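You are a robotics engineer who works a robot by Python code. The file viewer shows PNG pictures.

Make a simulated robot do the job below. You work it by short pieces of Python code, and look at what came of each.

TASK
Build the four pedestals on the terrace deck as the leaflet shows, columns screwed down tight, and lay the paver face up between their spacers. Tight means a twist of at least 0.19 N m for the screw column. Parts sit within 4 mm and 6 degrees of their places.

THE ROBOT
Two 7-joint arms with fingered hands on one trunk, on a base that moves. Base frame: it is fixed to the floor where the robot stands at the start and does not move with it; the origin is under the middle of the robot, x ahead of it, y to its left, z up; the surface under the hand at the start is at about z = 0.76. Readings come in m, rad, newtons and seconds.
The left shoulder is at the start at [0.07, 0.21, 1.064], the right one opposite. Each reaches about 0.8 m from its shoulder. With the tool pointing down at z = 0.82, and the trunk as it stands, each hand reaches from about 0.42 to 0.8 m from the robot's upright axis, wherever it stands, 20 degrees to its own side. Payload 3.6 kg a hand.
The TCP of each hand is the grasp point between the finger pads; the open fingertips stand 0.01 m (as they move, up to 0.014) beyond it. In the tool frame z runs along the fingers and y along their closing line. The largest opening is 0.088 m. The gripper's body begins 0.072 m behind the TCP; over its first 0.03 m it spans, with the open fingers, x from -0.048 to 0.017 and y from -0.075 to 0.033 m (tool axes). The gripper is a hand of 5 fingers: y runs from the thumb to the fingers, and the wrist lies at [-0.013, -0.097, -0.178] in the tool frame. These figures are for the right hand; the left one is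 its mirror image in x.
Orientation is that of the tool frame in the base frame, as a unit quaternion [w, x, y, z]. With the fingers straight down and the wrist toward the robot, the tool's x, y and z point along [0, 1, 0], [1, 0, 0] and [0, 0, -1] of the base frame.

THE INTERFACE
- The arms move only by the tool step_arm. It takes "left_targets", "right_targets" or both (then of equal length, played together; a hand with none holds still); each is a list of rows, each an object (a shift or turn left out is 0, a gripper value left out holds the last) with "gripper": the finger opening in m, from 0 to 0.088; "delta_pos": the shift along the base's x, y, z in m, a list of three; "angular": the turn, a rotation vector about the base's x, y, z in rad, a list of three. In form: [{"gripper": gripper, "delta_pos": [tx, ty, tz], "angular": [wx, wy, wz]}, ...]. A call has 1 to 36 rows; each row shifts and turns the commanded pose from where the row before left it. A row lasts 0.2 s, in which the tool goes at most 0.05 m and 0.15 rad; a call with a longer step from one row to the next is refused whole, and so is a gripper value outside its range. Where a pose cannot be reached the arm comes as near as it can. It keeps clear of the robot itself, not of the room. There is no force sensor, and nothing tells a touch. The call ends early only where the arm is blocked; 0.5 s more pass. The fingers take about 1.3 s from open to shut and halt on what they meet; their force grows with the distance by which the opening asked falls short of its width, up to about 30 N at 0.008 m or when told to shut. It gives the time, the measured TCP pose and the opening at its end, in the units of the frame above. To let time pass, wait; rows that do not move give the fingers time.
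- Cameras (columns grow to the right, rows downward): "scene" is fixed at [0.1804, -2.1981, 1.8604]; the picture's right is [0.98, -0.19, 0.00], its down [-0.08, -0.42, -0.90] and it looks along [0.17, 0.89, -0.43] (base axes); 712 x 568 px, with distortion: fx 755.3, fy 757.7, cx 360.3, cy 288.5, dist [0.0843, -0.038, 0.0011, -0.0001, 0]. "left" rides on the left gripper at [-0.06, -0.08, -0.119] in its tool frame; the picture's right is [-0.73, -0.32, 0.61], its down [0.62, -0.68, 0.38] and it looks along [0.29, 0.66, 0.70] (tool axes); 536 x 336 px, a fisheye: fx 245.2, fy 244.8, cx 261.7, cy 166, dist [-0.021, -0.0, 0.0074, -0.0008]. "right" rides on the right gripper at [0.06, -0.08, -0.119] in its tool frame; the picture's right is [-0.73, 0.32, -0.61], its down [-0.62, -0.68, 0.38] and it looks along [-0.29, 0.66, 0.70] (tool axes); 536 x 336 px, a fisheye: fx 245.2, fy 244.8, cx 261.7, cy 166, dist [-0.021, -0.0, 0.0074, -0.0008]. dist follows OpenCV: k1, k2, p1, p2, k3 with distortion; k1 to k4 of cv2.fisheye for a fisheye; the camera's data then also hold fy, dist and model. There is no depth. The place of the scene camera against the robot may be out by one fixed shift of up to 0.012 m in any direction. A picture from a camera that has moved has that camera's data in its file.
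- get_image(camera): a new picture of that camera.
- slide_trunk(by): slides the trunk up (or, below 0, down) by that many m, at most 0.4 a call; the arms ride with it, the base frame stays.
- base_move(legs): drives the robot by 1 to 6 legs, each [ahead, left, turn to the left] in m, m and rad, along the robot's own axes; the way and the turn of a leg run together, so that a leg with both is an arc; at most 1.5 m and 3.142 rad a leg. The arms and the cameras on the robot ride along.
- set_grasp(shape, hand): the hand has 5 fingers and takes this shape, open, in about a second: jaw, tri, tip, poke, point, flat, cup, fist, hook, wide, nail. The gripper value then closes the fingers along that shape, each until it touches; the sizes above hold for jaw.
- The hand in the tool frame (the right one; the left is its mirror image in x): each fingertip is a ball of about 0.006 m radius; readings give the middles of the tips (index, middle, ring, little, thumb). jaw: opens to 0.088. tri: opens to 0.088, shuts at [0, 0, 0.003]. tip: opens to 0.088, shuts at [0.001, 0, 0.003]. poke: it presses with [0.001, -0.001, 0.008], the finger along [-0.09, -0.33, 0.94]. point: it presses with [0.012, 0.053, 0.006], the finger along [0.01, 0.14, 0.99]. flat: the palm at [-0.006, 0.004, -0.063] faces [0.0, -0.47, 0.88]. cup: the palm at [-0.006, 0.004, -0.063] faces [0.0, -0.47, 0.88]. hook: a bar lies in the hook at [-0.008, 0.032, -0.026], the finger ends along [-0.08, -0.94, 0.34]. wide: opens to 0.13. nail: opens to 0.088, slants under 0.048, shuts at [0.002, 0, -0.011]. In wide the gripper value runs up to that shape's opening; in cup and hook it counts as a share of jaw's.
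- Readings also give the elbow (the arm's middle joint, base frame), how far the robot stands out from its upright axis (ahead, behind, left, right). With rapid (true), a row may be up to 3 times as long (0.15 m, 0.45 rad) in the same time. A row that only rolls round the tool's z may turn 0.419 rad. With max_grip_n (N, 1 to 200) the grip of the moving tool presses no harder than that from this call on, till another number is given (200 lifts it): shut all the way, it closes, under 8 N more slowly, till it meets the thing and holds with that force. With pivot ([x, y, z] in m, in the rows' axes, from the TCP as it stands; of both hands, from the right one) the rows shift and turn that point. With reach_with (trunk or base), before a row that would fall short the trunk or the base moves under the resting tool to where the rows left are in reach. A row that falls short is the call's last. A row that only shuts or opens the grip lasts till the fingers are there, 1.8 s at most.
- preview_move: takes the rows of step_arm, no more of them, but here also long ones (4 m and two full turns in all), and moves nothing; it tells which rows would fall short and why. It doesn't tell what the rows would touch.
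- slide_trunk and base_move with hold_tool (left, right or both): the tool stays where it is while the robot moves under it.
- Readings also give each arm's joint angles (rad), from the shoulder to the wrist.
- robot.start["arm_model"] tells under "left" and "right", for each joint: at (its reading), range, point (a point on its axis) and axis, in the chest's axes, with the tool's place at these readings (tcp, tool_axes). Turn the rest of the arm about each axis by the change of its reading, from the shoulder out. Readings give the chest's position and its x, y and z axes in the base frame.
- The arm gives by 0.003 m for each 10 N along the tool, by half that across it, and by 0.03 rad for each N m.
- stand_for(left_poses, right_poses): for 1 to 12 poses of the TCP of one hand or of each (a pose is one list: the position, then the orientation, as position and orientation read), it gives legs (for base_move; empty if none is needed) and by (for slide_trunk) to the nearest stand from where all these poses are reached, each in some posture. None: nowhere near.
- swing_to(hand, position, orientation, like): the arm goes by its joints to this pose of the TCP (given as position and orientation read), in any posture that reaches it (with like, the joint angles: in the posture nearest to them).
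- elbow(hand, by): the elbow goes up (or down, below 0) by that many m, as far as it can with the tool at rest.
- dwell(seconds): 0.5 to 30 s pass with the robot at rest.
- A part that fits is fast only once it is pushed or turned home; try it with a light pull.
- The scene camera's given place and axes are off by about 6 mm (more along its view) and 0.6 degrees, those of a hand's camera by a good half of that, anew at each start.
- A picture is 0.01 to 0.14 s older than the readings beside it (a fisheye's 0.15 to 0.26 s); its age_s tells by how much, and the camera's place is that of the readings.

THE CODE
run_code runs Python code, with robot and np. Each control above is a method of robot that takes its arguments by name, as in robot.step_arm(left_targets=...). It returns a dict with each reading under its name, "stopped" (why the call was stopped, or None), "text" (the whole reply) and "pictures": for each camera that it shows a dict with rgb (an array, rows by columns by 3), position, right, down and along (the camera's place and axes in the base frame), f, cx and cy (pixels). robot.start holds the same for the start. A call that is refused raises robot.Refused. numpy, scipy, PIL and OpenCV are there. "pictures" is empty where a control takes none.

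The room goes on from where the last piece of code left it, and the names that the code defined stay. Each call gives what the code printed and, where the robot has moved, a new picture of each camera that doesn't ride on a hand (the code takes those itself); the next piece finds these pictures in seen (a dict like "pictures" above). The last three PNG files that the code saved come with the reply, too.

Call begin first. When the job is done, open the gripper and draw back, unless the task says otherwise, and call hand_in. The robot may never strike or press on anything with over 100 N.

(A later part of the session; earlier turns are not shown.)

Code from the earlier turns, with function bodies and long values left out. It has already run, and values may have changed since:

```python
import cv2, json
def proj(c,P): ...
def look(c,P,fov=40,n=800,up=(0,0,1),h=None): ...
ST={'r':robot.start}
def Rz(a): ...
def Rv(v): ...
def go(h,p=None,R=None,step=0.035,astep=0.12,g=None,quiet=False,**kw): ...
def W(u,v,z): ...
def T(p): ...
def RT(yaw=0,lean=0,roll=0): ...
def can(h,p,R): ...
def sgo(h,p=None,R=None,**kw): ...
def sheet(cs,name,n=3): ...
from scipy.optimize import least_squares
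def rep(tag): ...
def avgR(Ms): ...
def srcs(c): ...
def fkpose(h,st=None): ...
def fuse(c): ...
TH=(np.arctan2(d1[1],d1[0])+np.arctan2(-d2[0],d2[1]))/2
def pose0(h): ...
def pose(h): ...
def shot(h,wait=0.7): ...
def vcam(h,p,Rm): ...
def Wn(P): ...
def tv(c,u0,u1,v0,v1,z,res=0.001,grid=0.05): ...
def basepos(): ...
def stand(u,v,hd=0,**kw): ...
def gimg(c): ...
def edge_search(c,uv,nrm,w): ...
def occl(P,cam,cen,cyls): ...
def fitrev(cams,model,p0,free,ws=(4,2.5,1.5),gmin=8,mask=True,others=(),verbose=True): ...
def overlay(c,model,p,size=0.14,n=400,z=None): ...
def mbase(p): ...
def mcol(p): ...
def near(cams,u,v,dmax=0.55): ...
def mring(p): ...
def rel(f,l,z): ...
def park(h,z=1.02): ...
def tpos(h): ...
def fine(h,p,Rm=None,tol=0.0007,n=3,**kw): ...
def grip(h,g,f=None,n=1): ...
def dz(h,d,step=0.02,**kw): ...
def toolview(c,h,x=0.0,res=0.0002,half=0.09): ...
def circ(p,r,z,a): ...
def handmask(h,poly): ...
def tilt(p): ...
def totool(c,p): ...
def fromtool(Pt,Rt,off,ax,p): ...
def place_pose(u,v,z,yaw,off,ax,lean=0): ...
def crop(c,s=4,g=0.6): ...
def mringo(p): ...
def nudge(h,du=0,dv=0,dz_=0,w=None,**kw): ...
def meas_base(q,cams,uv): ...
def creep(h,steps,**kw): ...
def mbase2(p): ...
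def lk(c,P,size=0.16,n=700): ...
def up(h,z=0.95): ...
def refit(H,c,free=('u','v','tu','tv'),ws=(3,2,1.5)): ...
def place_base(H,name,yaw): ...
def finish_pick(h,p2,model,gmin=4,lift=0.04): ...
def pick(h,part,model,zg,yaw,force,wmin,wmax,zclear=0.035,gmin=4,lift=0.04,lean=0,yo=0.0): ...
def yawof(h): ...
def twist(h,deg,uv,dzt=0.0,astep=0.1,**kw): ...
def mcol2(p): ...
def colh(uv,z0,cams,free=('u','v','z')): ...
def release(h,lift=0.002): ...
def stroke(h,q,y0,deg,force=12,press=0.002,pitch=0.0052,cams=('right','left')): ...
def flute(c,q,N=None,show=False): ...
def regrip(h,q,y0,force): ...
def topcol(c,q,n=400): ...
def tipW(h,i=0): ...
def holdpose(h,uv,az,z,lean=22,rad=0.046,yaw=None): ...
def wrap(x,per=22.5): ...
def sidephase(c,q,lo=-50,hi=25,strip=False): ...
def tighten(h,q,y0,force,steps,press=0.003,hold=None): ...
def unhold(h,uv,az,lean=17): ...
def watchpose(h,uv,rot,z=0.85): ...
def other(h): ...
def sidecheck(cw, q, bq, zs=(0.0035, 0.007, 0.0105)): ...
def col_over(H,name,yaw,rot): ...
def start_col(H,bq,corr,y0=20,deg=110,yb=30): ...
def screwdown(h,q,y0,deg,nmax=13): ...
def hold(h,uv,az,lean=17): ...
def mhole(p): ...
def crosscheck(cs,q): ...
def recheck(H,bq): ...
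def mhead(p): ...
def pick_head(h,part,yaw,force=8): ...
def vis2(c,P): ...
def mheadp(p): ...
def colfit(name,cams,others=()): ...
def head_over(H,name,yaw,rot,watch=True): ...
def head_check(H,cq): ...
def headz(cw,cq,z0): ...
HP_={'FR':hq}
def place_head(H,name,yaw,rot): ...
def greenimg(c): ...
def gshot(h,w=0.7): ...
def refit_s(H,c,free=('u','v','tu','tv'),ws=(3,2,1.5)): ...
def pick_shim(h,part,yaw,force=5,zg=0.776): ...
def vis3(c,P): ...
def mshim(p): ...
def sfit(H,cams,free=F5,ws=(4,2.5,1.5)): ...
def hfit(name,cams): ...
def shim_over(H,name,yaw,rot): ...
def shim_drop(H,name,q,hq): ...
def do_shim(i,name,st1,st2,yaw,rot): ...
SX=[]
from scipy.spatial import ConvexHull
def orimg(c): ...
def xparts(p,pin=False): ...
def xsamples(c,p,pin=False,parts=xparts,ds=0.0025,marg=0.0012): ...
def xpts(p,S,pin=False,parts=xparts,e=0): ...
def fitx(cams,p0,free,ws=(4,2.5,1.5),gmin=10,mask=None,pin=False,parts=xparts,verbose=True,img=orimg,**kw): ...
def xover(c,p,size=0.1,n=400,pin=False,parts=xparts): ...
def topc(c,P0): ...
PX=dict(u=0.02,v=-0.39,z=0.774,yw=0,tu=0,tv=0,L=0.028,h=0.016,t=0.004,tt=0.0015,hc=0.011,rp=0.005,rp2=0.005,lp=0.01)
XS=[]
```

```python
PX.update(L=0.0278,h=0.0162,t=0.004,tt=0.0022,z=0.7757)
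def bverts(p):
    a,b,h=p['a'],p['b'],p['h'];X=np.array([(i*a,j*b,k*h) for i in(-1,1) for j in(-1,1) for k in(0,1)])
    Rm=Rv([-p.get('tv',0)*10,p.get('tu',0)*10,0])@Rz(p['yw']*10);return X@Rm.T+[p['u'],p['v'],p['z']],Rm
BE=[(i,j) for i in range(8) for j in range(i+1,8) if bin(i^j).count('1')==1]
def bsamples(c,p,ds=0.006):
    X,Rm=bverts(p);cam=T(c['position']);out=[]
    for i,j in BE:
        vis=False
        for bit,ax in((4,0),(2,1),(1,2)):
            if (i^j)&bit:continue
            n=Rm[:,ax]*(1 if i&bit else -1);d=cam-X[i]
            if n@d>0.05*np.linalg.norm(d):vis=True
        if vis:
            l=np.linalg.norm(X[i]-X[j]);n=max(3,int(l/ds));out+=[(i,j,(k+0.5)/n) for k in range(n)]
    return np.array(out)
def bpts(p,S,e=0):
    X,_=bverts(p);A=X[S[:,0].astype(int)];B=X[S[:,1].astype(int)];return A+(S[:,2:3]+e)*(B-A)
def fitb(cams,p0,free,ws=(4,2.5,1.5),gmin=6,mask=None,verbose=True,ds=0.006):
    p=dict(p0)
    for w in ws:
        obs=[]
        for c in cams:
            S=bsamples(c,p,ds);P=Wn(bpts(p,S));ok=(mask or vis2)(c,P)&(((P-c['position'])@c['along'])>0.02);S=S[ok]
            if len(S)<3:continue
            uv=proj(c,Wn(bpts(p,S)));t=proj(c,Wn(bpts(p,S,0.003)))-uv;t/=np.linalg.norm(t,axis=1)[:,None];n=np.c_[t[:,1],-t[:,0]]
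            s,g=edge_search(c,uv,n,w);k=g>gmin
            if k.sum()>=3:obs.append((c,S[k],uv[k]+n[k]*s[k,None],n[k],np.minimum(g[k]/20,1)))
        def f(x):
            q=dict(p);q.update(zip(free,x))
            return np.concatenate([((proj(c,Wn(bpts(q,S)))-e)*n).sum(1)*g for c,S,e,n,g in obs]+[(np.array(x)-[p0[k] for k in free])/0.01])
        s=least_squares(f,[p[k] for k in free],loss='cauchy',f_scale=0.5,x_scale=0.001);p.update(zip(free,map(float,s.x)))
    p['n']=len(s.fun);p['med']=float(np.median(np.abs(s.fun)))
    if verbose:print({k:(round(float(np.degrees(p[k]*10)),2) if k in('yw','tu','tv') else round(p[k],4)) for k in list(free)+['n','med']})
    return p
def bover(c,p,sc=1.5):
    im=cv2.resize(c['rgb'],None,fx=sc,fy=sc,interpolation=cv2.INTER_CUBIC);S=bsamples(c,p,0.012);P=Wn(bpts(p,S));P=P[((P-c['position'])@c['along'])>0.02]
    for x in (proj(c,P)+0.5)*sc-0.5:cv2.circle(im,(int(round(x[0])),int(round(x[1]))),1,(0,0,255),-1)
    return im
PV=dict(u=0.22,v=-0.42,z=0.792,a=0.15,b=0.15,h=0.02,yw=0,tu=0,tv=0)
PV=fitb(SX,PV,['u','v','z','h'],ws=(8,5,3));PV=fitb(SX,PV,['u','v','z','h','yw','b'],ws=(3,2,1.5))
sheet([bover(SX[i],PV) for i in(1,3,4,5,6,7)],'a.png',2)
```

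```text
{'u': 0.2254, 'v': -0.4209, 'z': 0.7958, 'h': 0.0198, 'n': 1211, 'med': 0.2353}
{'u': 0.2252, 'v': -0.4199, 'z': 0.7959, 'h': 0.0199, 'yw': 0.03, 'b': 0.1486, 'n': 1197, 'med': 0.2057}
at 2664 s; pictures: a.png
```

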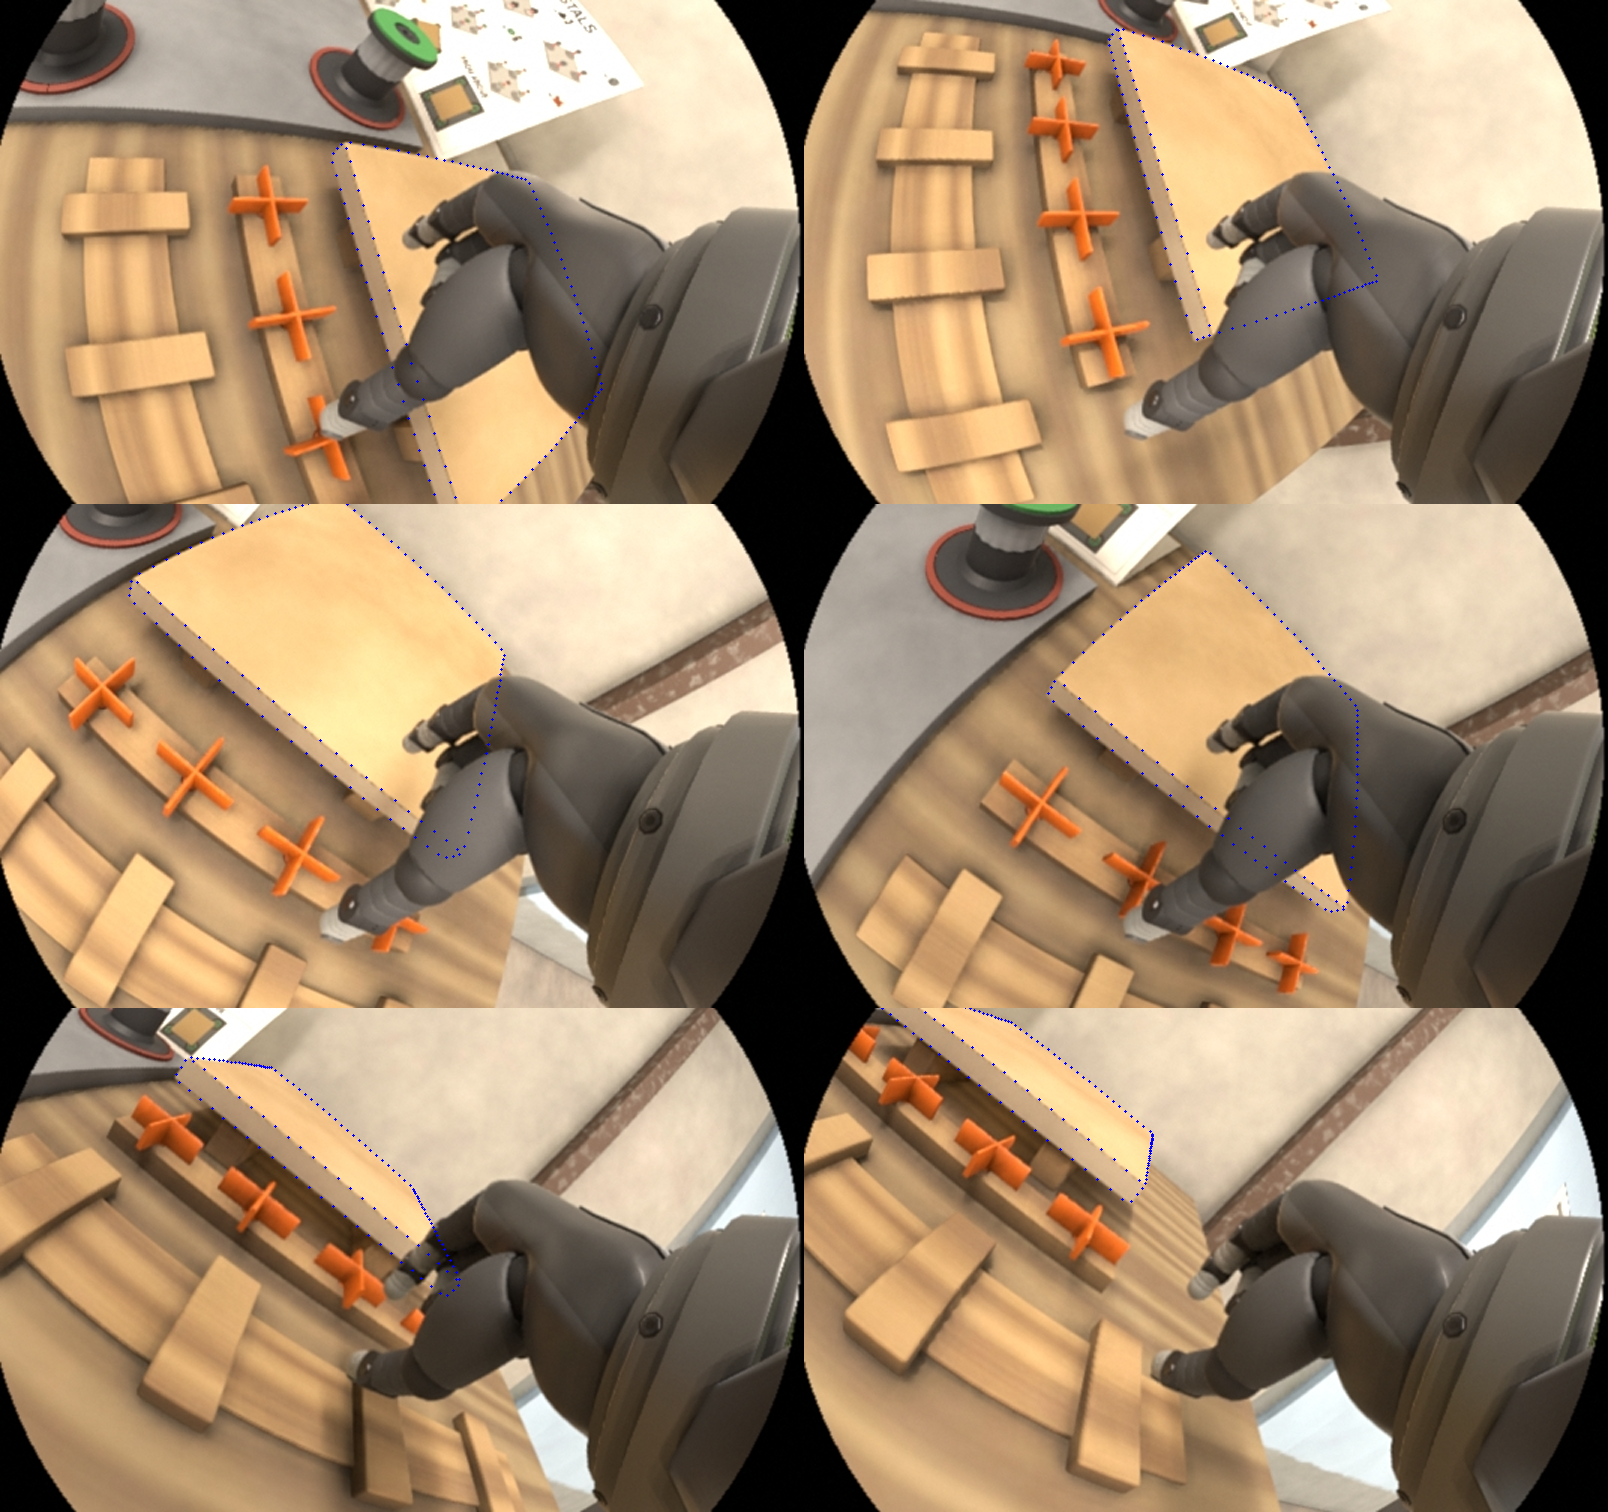

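```python
up('right',0.87)
Rm=RT(45,0,-8);x=XS[0]
def xgrasp(x,Rm,dzz=0.0): return W(x['u'],x['v'],PX['z']+0.009+dzz)-Rm@[0,0,0.003]
sgo('right',xgrasp(x,Rm,0.07),Rm,step=0.02)
grip('right',0.03)
go('right',xgrasp(x,Rm,0.022),Rm,step=0.008,quiet=True);fine('right',xgrasp(x,Rm,0.022),Rm)
c=shot('right',0);p=fitx([c],dict(PX,u=x['u'],v=x['v']),['u','v','yw'])
sheet([xover(c,p,0.16,700),lk(c,(0.05,-0.33,0.81),0.16,700)],'a.png',2)
```

```text
right at [ 0.6084 -0.277   0.8566] err mm [-2.2  0.3  1. ] deg [-0.2  0.1 -0.2] grip 0.0307 t 2669.1
grip 0.0307 [[-0.0002, 0.0207, 0.0031], [-0.0069, -0.003, -0.0391], [-0.0209, -0.006, -0.0472], [-0.0296, -0.0078, -0.0522], [0.0003, -0.0223, 0.0032]]
fine right [ 0.0198 -0.3095  0.8091] [-0.3 -0.5  0.5] [ 0.03 -0.18 -0.13]
{'u': 0.0188, 'v': -0.3098, 'yw': np.float64(-0.17), 'n': 62, 'med': 0.2024}
at 2676 s; pictures: scene, a.png
```

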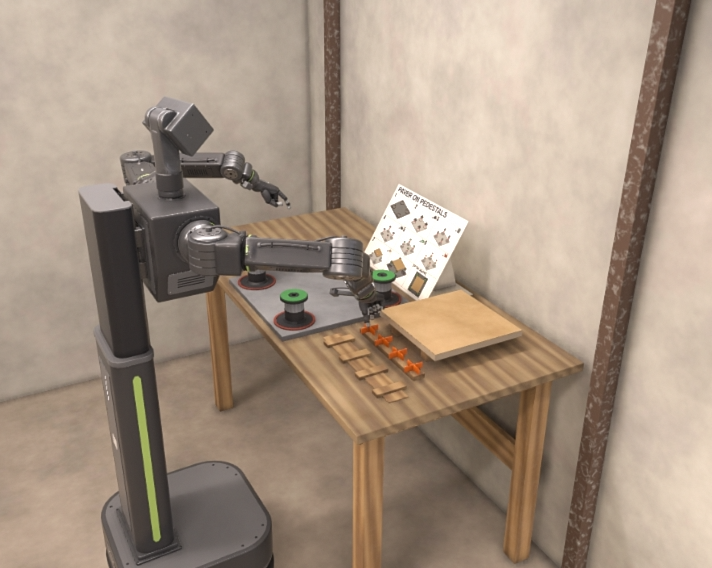

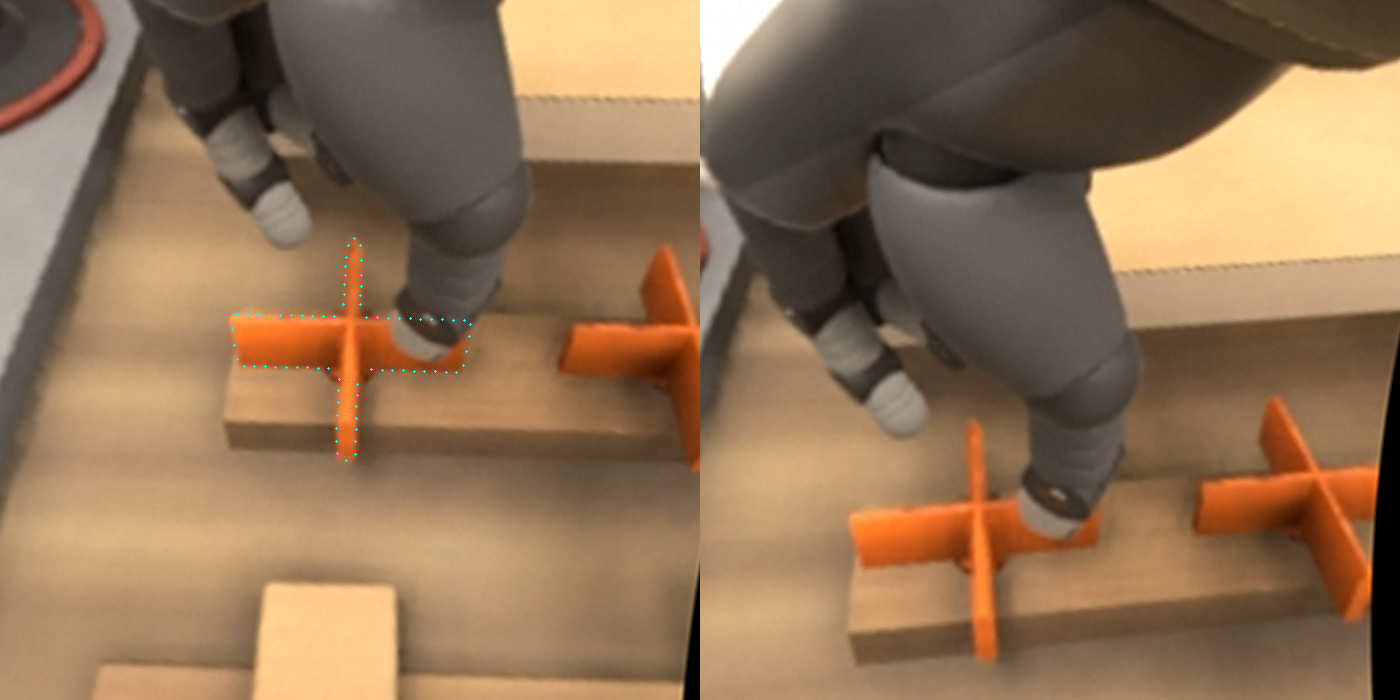

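```python
x=dict(x,u=0.0193,v=-0.3100)
P=xgrasp(x,Rm);dz('right',-0.021,0.003);fine('right',P,Rm)
c=shot('right',0);p=fitx([c],dict(PX,u=x['u'],v=x['v']),['u','v','yw']);ims=[xover(c,p,0.11,520)]
grip('right',0.0,6)
c=shot('right',0.5);p=fitx([c],p,['u','v','yw','tu','tv']);ims+=[xover(c,p,0.11,520)]
print(tpos('right'),tipW('right',0),tipW('right',4))
sheet(ims,'a.png',2)
```

```text
fine right [ 0.0187 -0.31    0.7861] [0.3 0.4 1.6] [ 0.09 -0.24 -0.02]
{'u': 0.0181, 'v': -0.3106, 'yw': np.float64(-0.46), 'n': 54, 'med': 0.1917}
grip 0.0055 [[0.0004, 0.0097, 0.0044], [-0.0068, -0.0025, -0.0466], [-0.0218, -0.0055, -0.0509], [-0.0305, -0.0068, -0.0563], [-0.0005, -0.0093, 0.0028]]
{'u': 0.0177, 'v': -0.3094, 'yw': np.float64(0.75), 'tu': np.float64(-0.27), 'tv': np.float64(0.01), 'n': 54, 'med': 0.1816}
[ 0.0187 -0.3101  0.7861] [ 0.0256 -0.3034  0.7817] [ 0.0127 -0.3173  0.7834]
at 2684 s; pictures: scene, a.png
```

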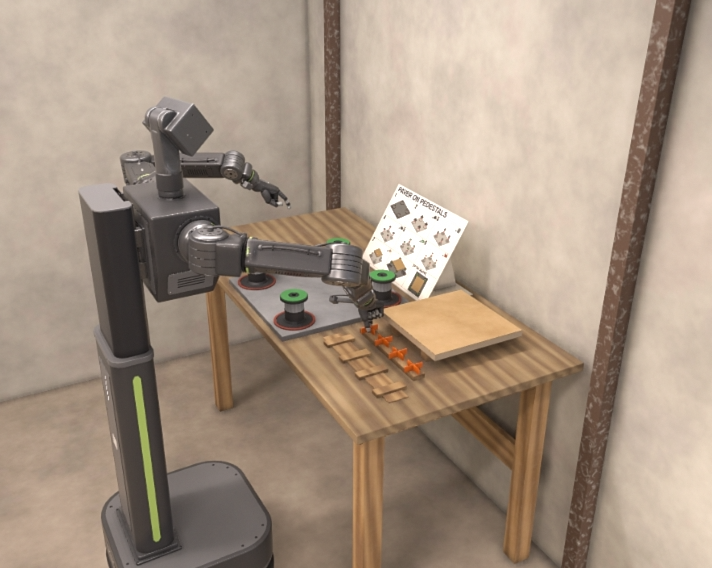

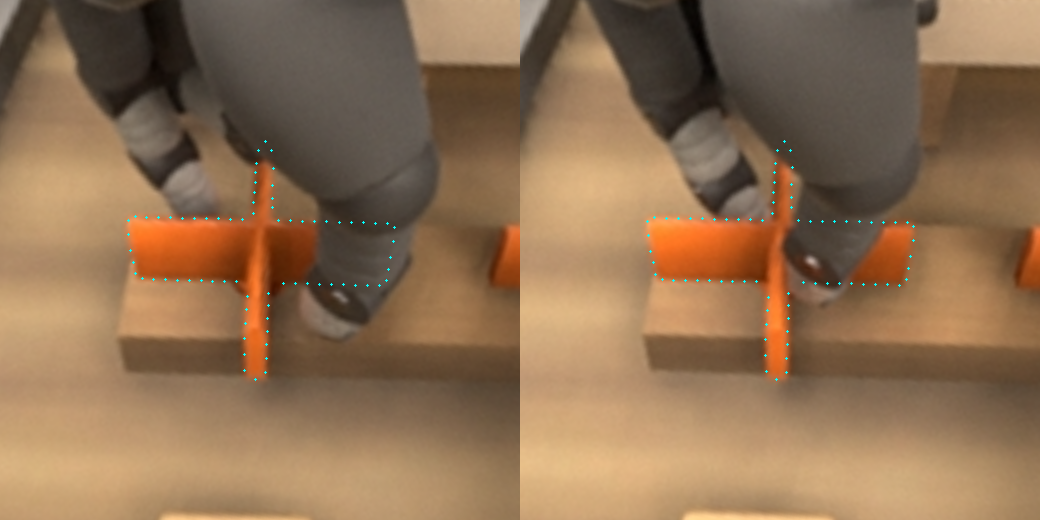

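```python
def xtool(c,p):
    Rx=Rz(TH)@Rv([-p['tv']*10,p['tu']*10,0])@Rz(p['yw']*10);return c['Rm'].T@(W(p['u'],p['v'],p['z'])-c['P']),c['Rm'].T@Rx
def xworld(Pt,Rt,off,Ro,p):
    P=T(Pt+Rt@off);Rx=Rz(-TH)@Rt@Ro;a=Rx[:,2];w=np.cross([0,0,1],a);w=w/max(np.linalg.norm(w),1e-12)*np.arcsin(np.linalg.norm(w))
    Y=Rv(w).T@Rx;return dict(p,u=P[0],v=P[1],z=P[2],tu=w[1]/10,tv=-w[0]/10,yw=np.arctan2(Y[1,0],Y[0,0])/10)
off,Ro=xtool(c,p);print(off)
ims=[]
for d in(0.006,0.008,0.02):
    dz('right',d,0.003 if d<0.01 else 0.005);c=shot('right',0.7);q=fitx([c],xworld(c['P'],c['Rm'],off,Ro,p),['u','v','z','yw','tu','tv']);print(xtool(c,q)[0],ST['r']['right_grip_width']);ims.append(xover(c,q,0.11,520))
ims.append(lk(c,(q['u'],q['v'],q['z']),0.11,520))
sheet(ims,'a.png',2)
```

```text
[ 0.0024 -0.0002  0.0103]
{'u': 0.0185, 'v': -0.3087, 'z': 0.7816, 'yw': np.float64(0.55), 'tu': np.float64(0.72), 'tv': np.float64(3.4), 'n': 53, 'med': 0.2224}
[ 0.0019 -0.      0.0112] 0.006
{'u': 0.0176, 'v': -0.308, 'z': 0.7898, 'yw': np.float64(0.65), 'tu': np.float64(0.65), 'tv': np.float64(2.2), 'n': 53, 'med': 0.1908}
[ 0.0024 -0.0001  0.0106] 0.006
{'u': 0.0169, 'v': -0.3092, 'z': 0.8111, 'yw': np.float64(0.72), 'tu': np.float64(0.89), 'tv': np.float64(2.18), 'n': 53, 'med': 0.15}
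[0.0022 0.0001 0.0109] 0.006
at 2689 s; pictures: scene, a.png
```

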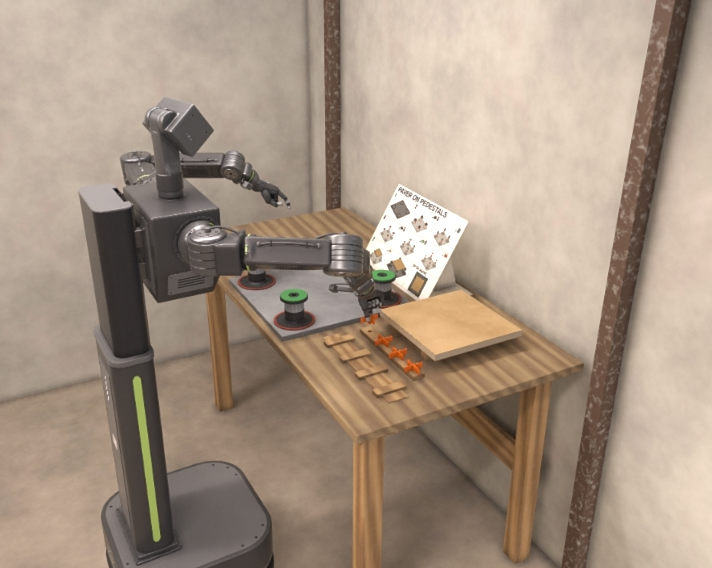

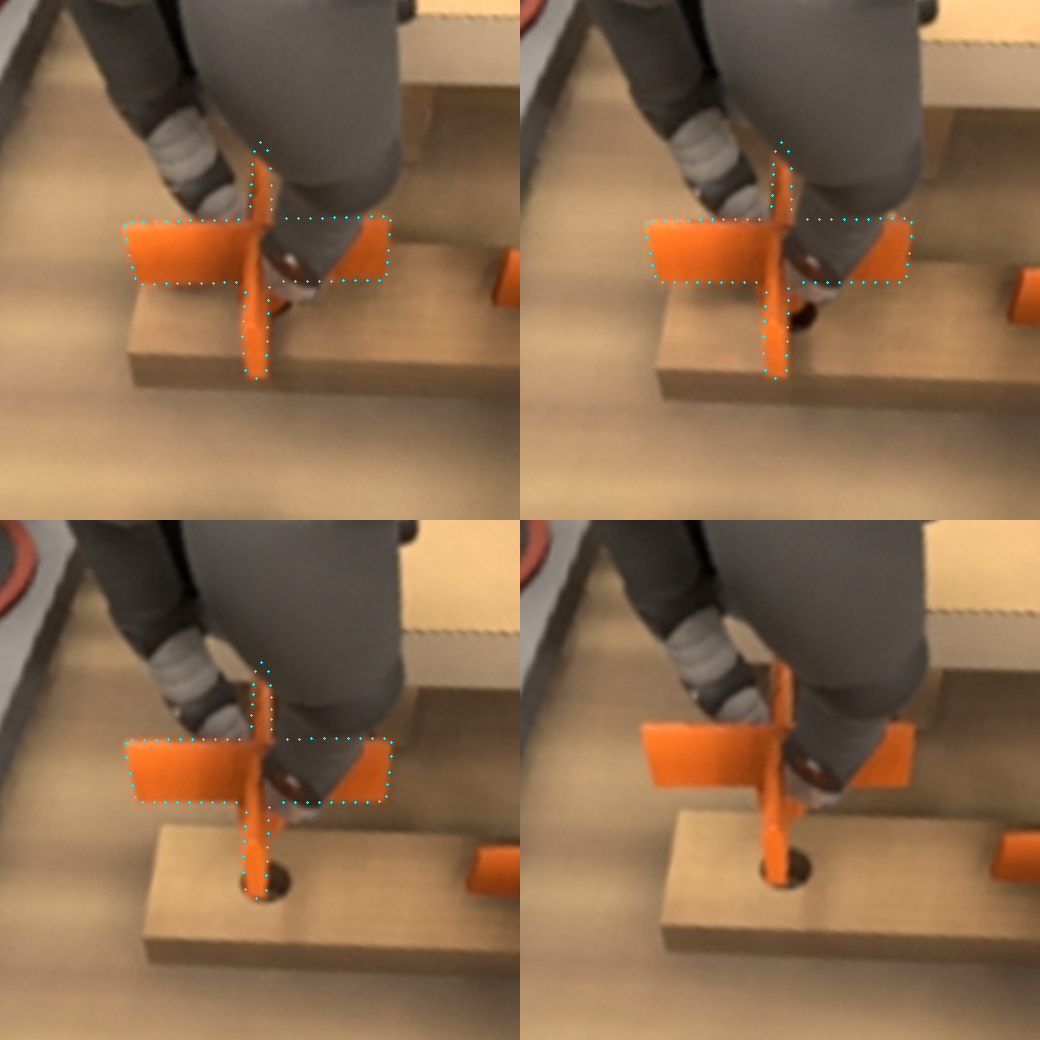

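```python
def xplace(u,v,z,off,Ro,yw=0):
    Rm=Rz(TH+np.radians(yw))@Ro.T;return W(u,v,z)-Rm@off,Rm
off,Ro=xtool(c,q);HX=dict(off=off,Ro=Ro,q=q)
up('right',0.96);sgo('right',rel(0.53,-0.15,0.96),RT(45,0,-8),step=0.025)
stand(-0.42,0.0)
u,v=HP_['FR']['u'],HP_['FR']['v']
P,Rm=xplace(u,v,0.905,off,Ro);sgo('right',P,Rm,step=0.02)
for z in(0.98,0.885):
    P,Rm=watchpose('left',(u,v),-33,z)
    if not sgo('left',P,Rm,step=0.02):break
cw=shot('left');c=shot('right',0)
q=fitx([c,cw],xworld(c['P'],c['Rm'],off,Ro,q),['u','v','z','yw','tu','tv'])
print(T(cw['position']),T(c['position']))
sheet([lk(cw,(u,v,0.885),0.11,700),lk(c,(u,v,0.885),0.11,700),xover(cw,q,0.08,700,pin=True),xover(c,q,0.08,700,pin=True)],'a.png',2)
```

```text
right at [ 0.5821 -0.337   0.9589] err mm [ 1.  -0.4  1.1] deg [-0.1  0.1 -0. ] grip 0.0076 t 2692.5
base [-0.418 -0.006  0.182]
right at [ 0.6878 -0.0872  0.9166] err mm [-1.4 -1.7 -0.5] deg [ 0.1 -0.1  0.1] grip 0.0072 t 2695.8
left at [0.6067 0.0815 0.9799] err mm [0.3 3.4 0.1] deg [-0.1 -0.1 -0.2] grip 0.0808 t 2699.7
left at [0.6072 0.0881 0.8838] err mm [-0.2 -3.2  1.2] deg [-0.1 -0.1 -0.1] grip 0.0808 t 2701.2
{'u': 0.1554, 'v': -0.1533, 'z': 0.9037, 'yw': np.float64(-1.13), 'tu': np.float64(-2.36), 'tv': np.float64(-1.08), 'n': 83, 'med': 0.3365}
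[-0.0085  0.0184  0.9479] [ 0.0399 -0.161   1.0275]
at 2702 s; pictures: scene, a.png
```

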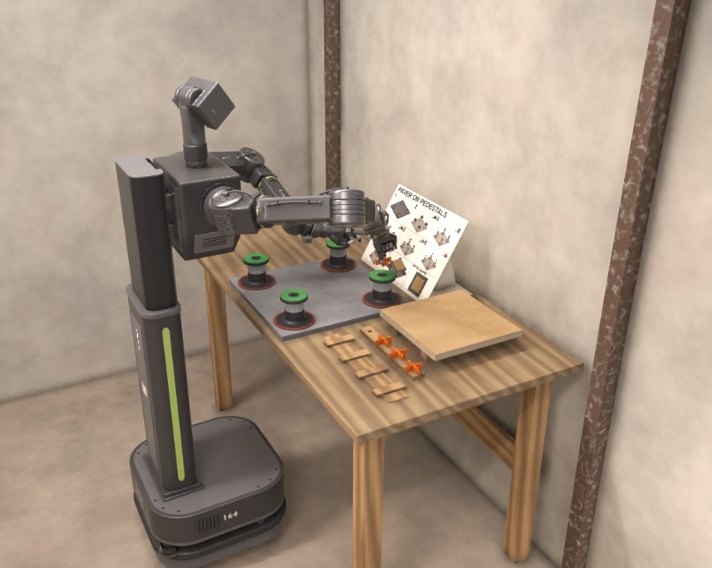

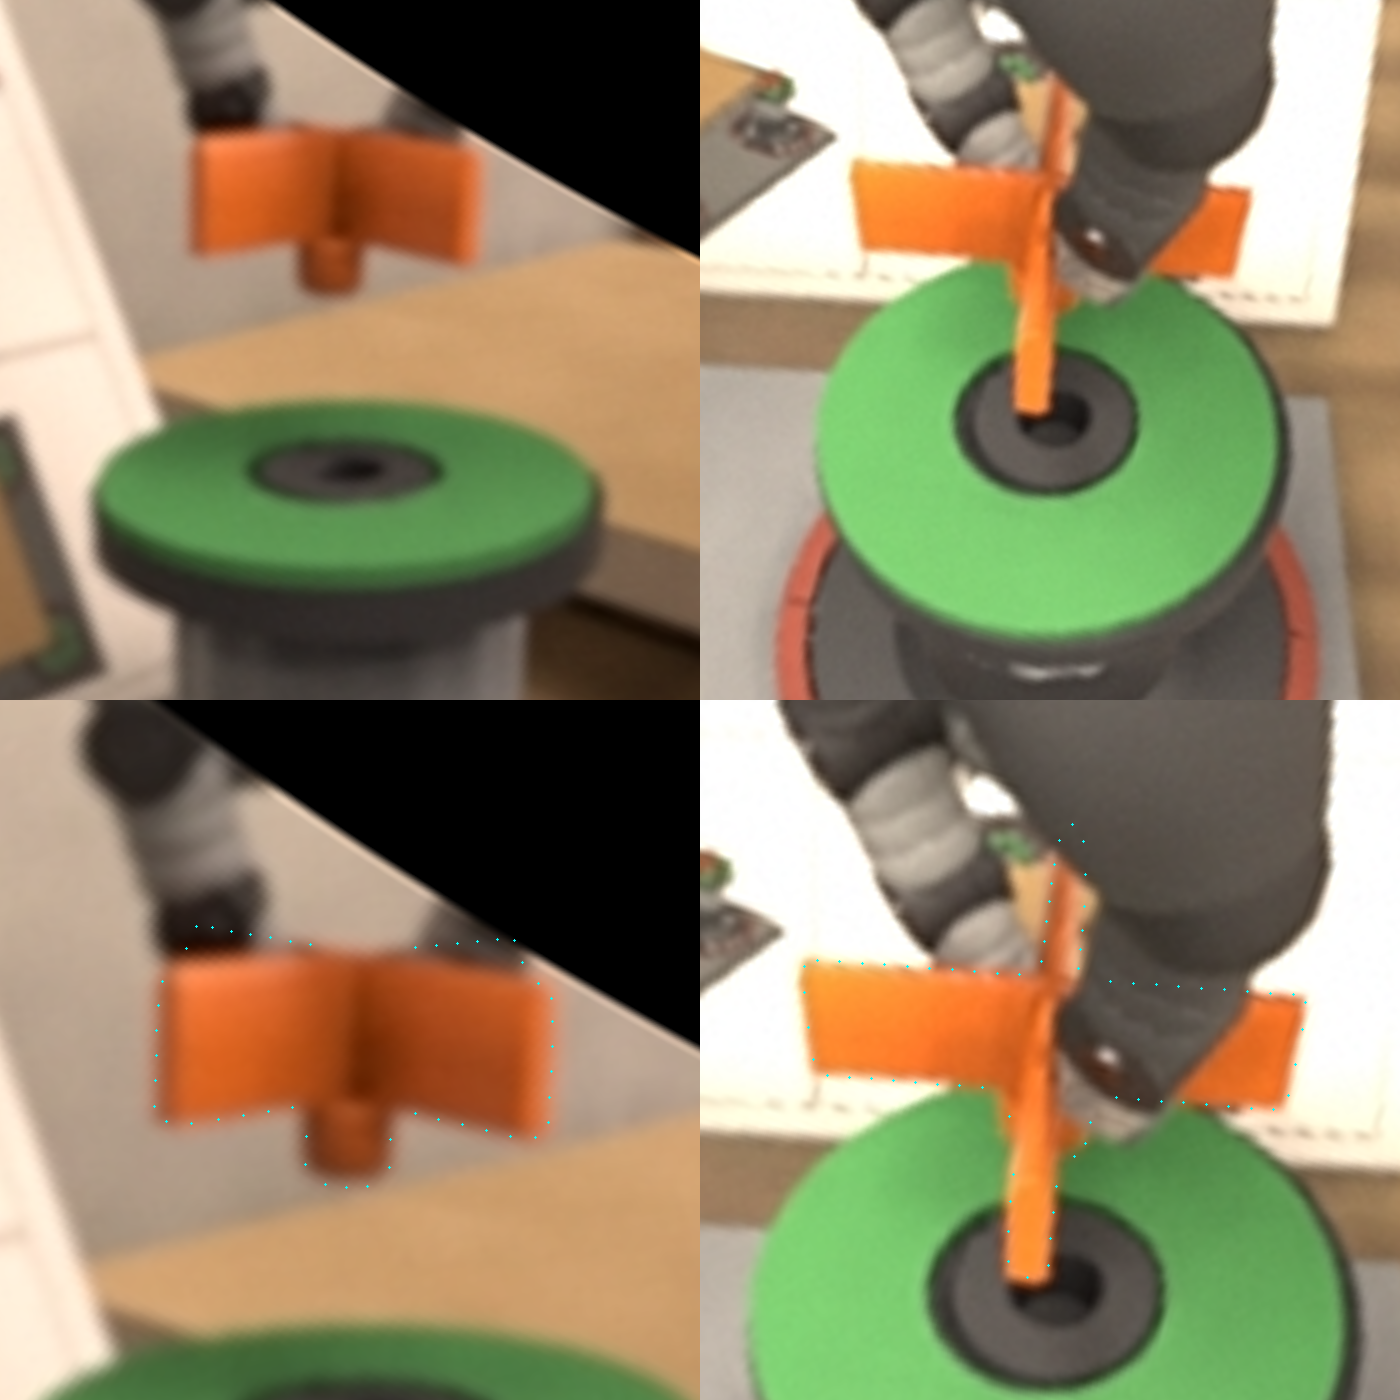

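```python
q=fitx([c,cw],dict(q,rp=0.0055,rp2=0.005,lp=0.009),['u','v','z','yw','tu','tv','rp','rp2','lp'],pin=True,ws=(2.5,1.5,1.2),ds=0.0015)
def mhole(p): return [(p['rb'],p['z'],'all'),(p['rh'],p['z'],'all')],[]
def mrim(p): return [(0.0419,p['z']-0.0026-0.0077,'near'),(p['rh'],p['z'],'all'),(p['rb'],p['z'],'all')],[]
hq=fitrev([c,cw],mrim,dict(u=u,v=v,z=0.8645,rb=0.0139,rh=0.0062),['u','v'],mask=vis2,ws=(3,2,1.5),gmin=6)
h2=fitrev([c],mhole,hq,['u','v','rb','rh'],mask=vis2,ws=(2,1.5),gmin=6)
off,Ro=xtool(c,q);print(off)
sheet([overlay(cw,mrim,hq,0.1,700),overlay(c,mhole,h2,0.05,700)],'a.png',2)
```

```text
{'u': 0.1555, 'v': -0.1532, 'z': 0.9036, 'yw': np.float64(-0.85), 'tu': np.float64(-2.32), 'tv': np.float64(-1.64), 'rp': 0.0059, 'rp2': 0.0049, 'lp': 0.0082, 'n': 140, 'med': 0.2947}
{'u': 0.1528, 'v': -0.1543, 'n': 249, 'med': 0.4185}
{'u': 0.1527, 'v': -0.1546, 'rb': 0.0149, 'rh': 0.0061, 'n': 112, 'med': 0.2798}
[0.0007 0.0019 0.0135]
at 2702 s; pictures: a.png
```

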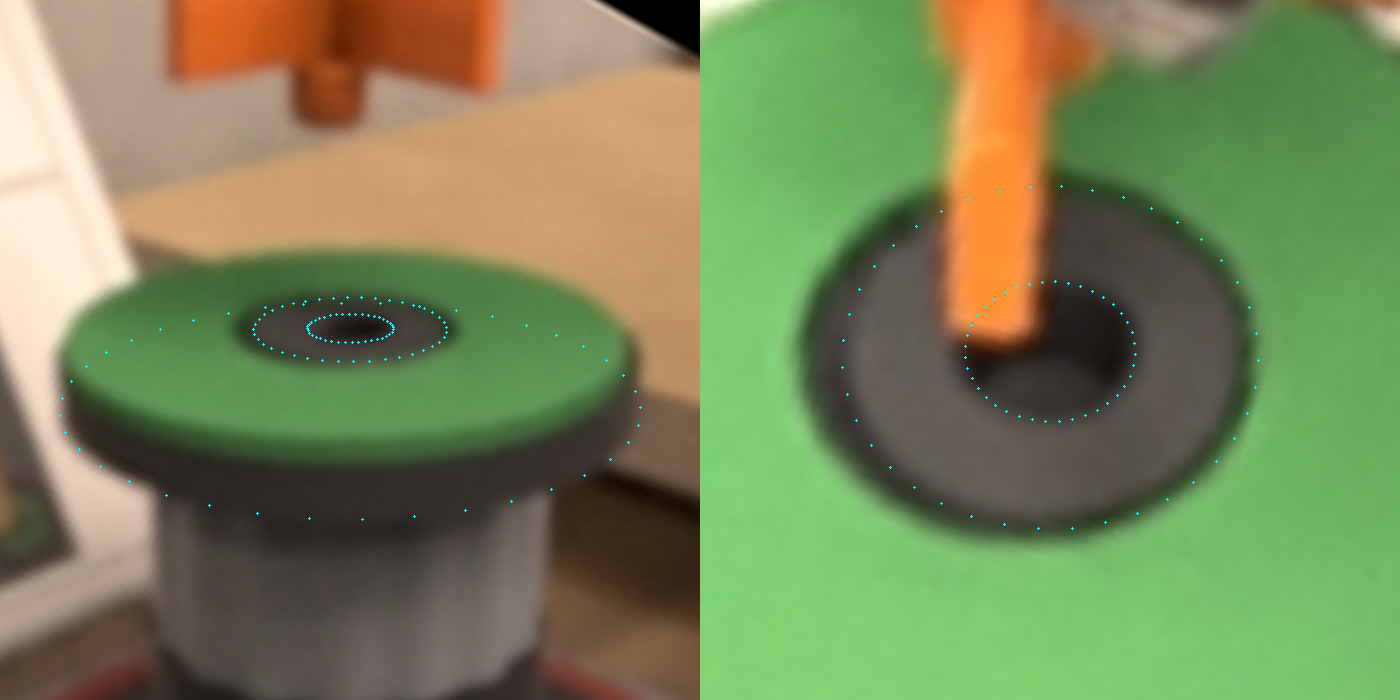

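```python
PX.update(rp=0.0056,rp2=0.005,lp=0.0083)
F6=['u','v','z','yw','tu','tv']
def xmeas(HX,cams,free=F6,ws=(3,2,1.5)):
    c=cams[0];q=fitx(cams,xworld(c['P'],c['Rm'],HX['off'],HX['Ro'],PX),list(free),pin=True,ws=ws,ds=0.002);return q
def pintip(q): return np.array([q['u']-q['tu']*10*q['lp'],q['v']-q['tv']*10*q['lp'],q['z']-q['lp']])
HX['off'],HX['Ro']=off,Ro
hu,hv=0.1527,-0.1544
P,Rm=xplace(hu,hv,0.885,HX['off'],HX['Ro']);go('right',P,Rm,step=0.005,astep=0.02)
cw=shot('left');c=shot('right',0);q=xmeas(HX,[c,cw]);HX['off'],HX['Ro']=xtool(c,q);print(HX['off'])
P,Rm=xplace(hu,hv,0.8765,HX['off'],HX['Ro']);go('right',P,Rm,step=0.003,astep=0.02);fine('right',P,Rm)
cw=shot('left');c=shot('right',0);q=xmeas(HX,[c,cw]);print(pintip(q)-[hu,hv,0.8645],xtool(c,q)[0])
sheet([lk(cw,(hu,hv,0.868),0.06,700),lk(c,(hu,hv,0.868),0.06,700),xover(cw,q,0.08,700,pin=True),xover(c,q,0.08,700,pin=True)],'a.png',2)
```

```text
right at [ 0.6859 -0.0895  0.8983] err mm [-0.5 -0.1  0.2] deg [-0.1 -0.  -0.1] grip 0.0064 t 2703.2
{'u': 0.1522, 'v': -0.1544, 'z': 0.8856, 'yw': np.float64(0.45), 'tu': np.float64(1.37), 'tv': np.float64(1.53), 'n': 95, 'med': 0.3183}
[0.0015 0.0016 0.0126]
right at [ 0.686  -0.0899  0.8878] err mm [ 0.2 -0.3  1.4] deg [ 0.1 -0.1 -0.1] grip 0.0064 t 2705.0
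fine right [ 0.1511 -0.1557  0.8894] [ 0.4  0.  -0.3] [ 0.05 -0.14 -0.09]
{'u': 0.1526, 'v': -0.1546, 'z': 0.8764, 'yw': np.float64(-1.05), 'tu': np.float64(0.77), 'tv': np.float64(0.65), 'n': 102, 'med': 0.3668}
[-0.0002 -0.0003  0.0036] [0.0011 0.0013 0.0132]
at 2708 s; pictures: scene, a.png
```

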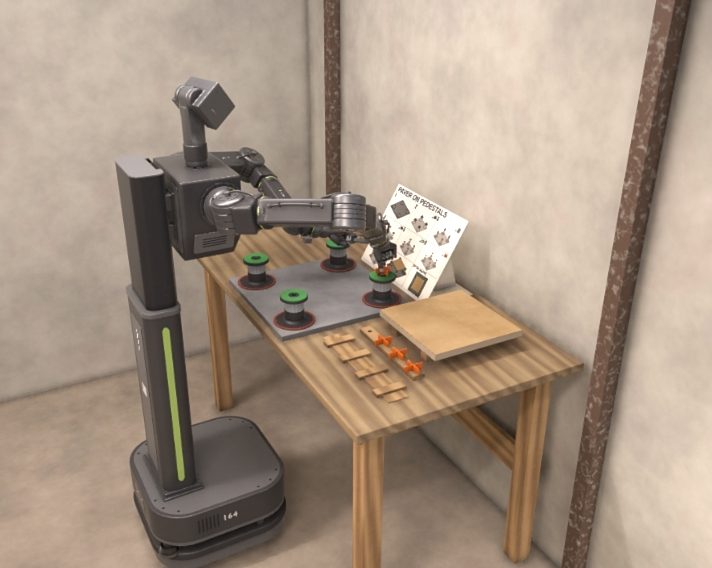

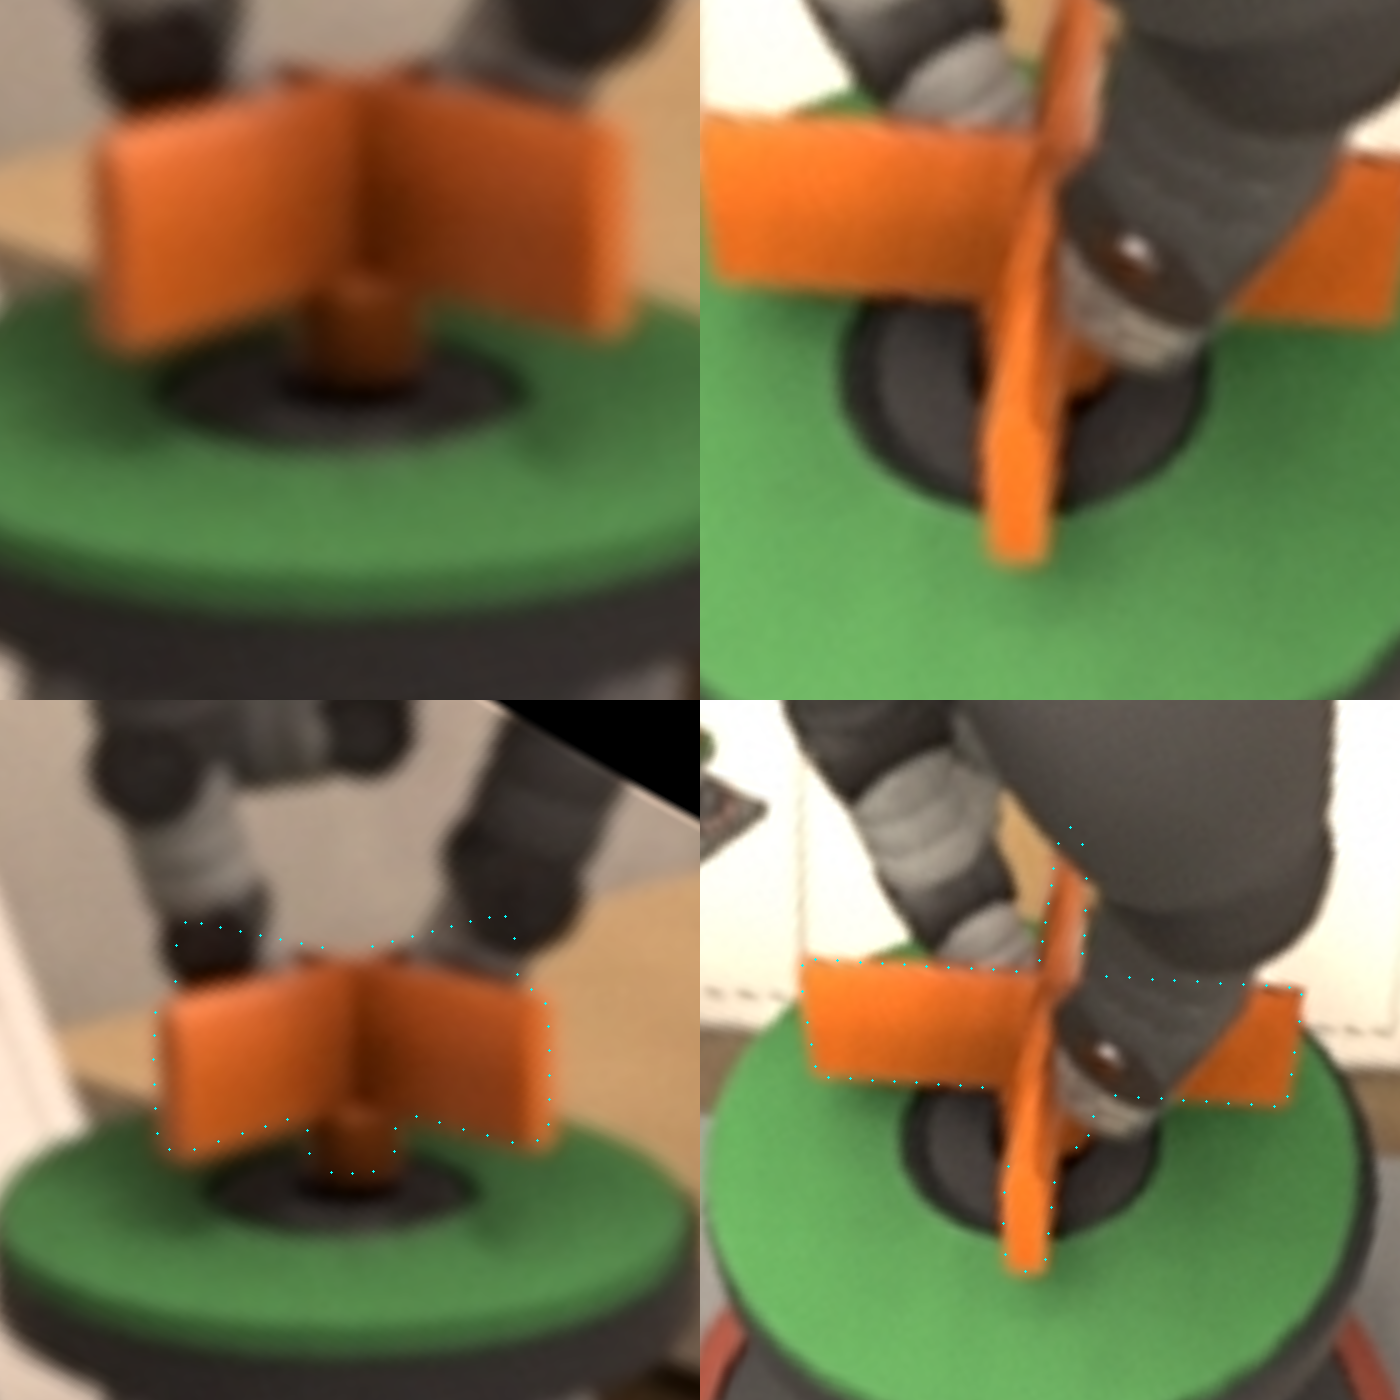

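```python
nudge('right',0.0004,0.0004,-0.002,w=[0,0,np.radians(0.6)])
ims=[]
for d in(-0.002,-0.003,-0.003):
    nudge('right',0,0,d);cw=shot('left',0.7);c=shot('right',0);q=xmeas(HX,[c,cw]);print(tpos('right'),pintip(q)-[hu,hv,0.8645],xtool(c,q)[0])
    ims+=[lk(cw,(hu,hv,0.868),0.07,520),lk(c,(hu,hv,0.868),0.07,520)]
sheet(ims[0::2]+ims[1::2],'a.png',3)
```

```text
{'u': 0.1527, 'v': -0.1544, 'z': 0.8718, 'yw': np.float64(-0.4), 'tu': np.float64(0.7), 'tv': np.float64(-1.62), 'n': 97, 'med': 0.32}
[ 0.1516 -0.1557  0.8851] [-0.0001  0.0002 -0.001 ] [0.0016 0.0014 0.0127]
{'u': 0.153, 'v': -0.1546, 'z': 0.8681, 'yw': np.float64(-0.3), 'tu': np.float64(1.42), 'tv': np.float64(0.15), 'n': 98, 'med': 0.2235}
[ 0.1513 -0.1551  0.882 ] [ 0.0001 -0.0003 -0.0047] [0.0011 0.0017 0.0134]
{'u': 0.1525, 'v': -0.1546, 'z': 0.8659, 'yw': np.float64(0.57), 'tu': np.float64(0.65), 'tv': np.float64(-0.76), 'n': 98, 'med': 0.2347}
[ 0.1517 -0.1551  0.8791] [-0.0003 -0.0001 -0.0069] [0.0013 0.0009 0.0129]
at 2713 s; pictures: scene, a.png
```

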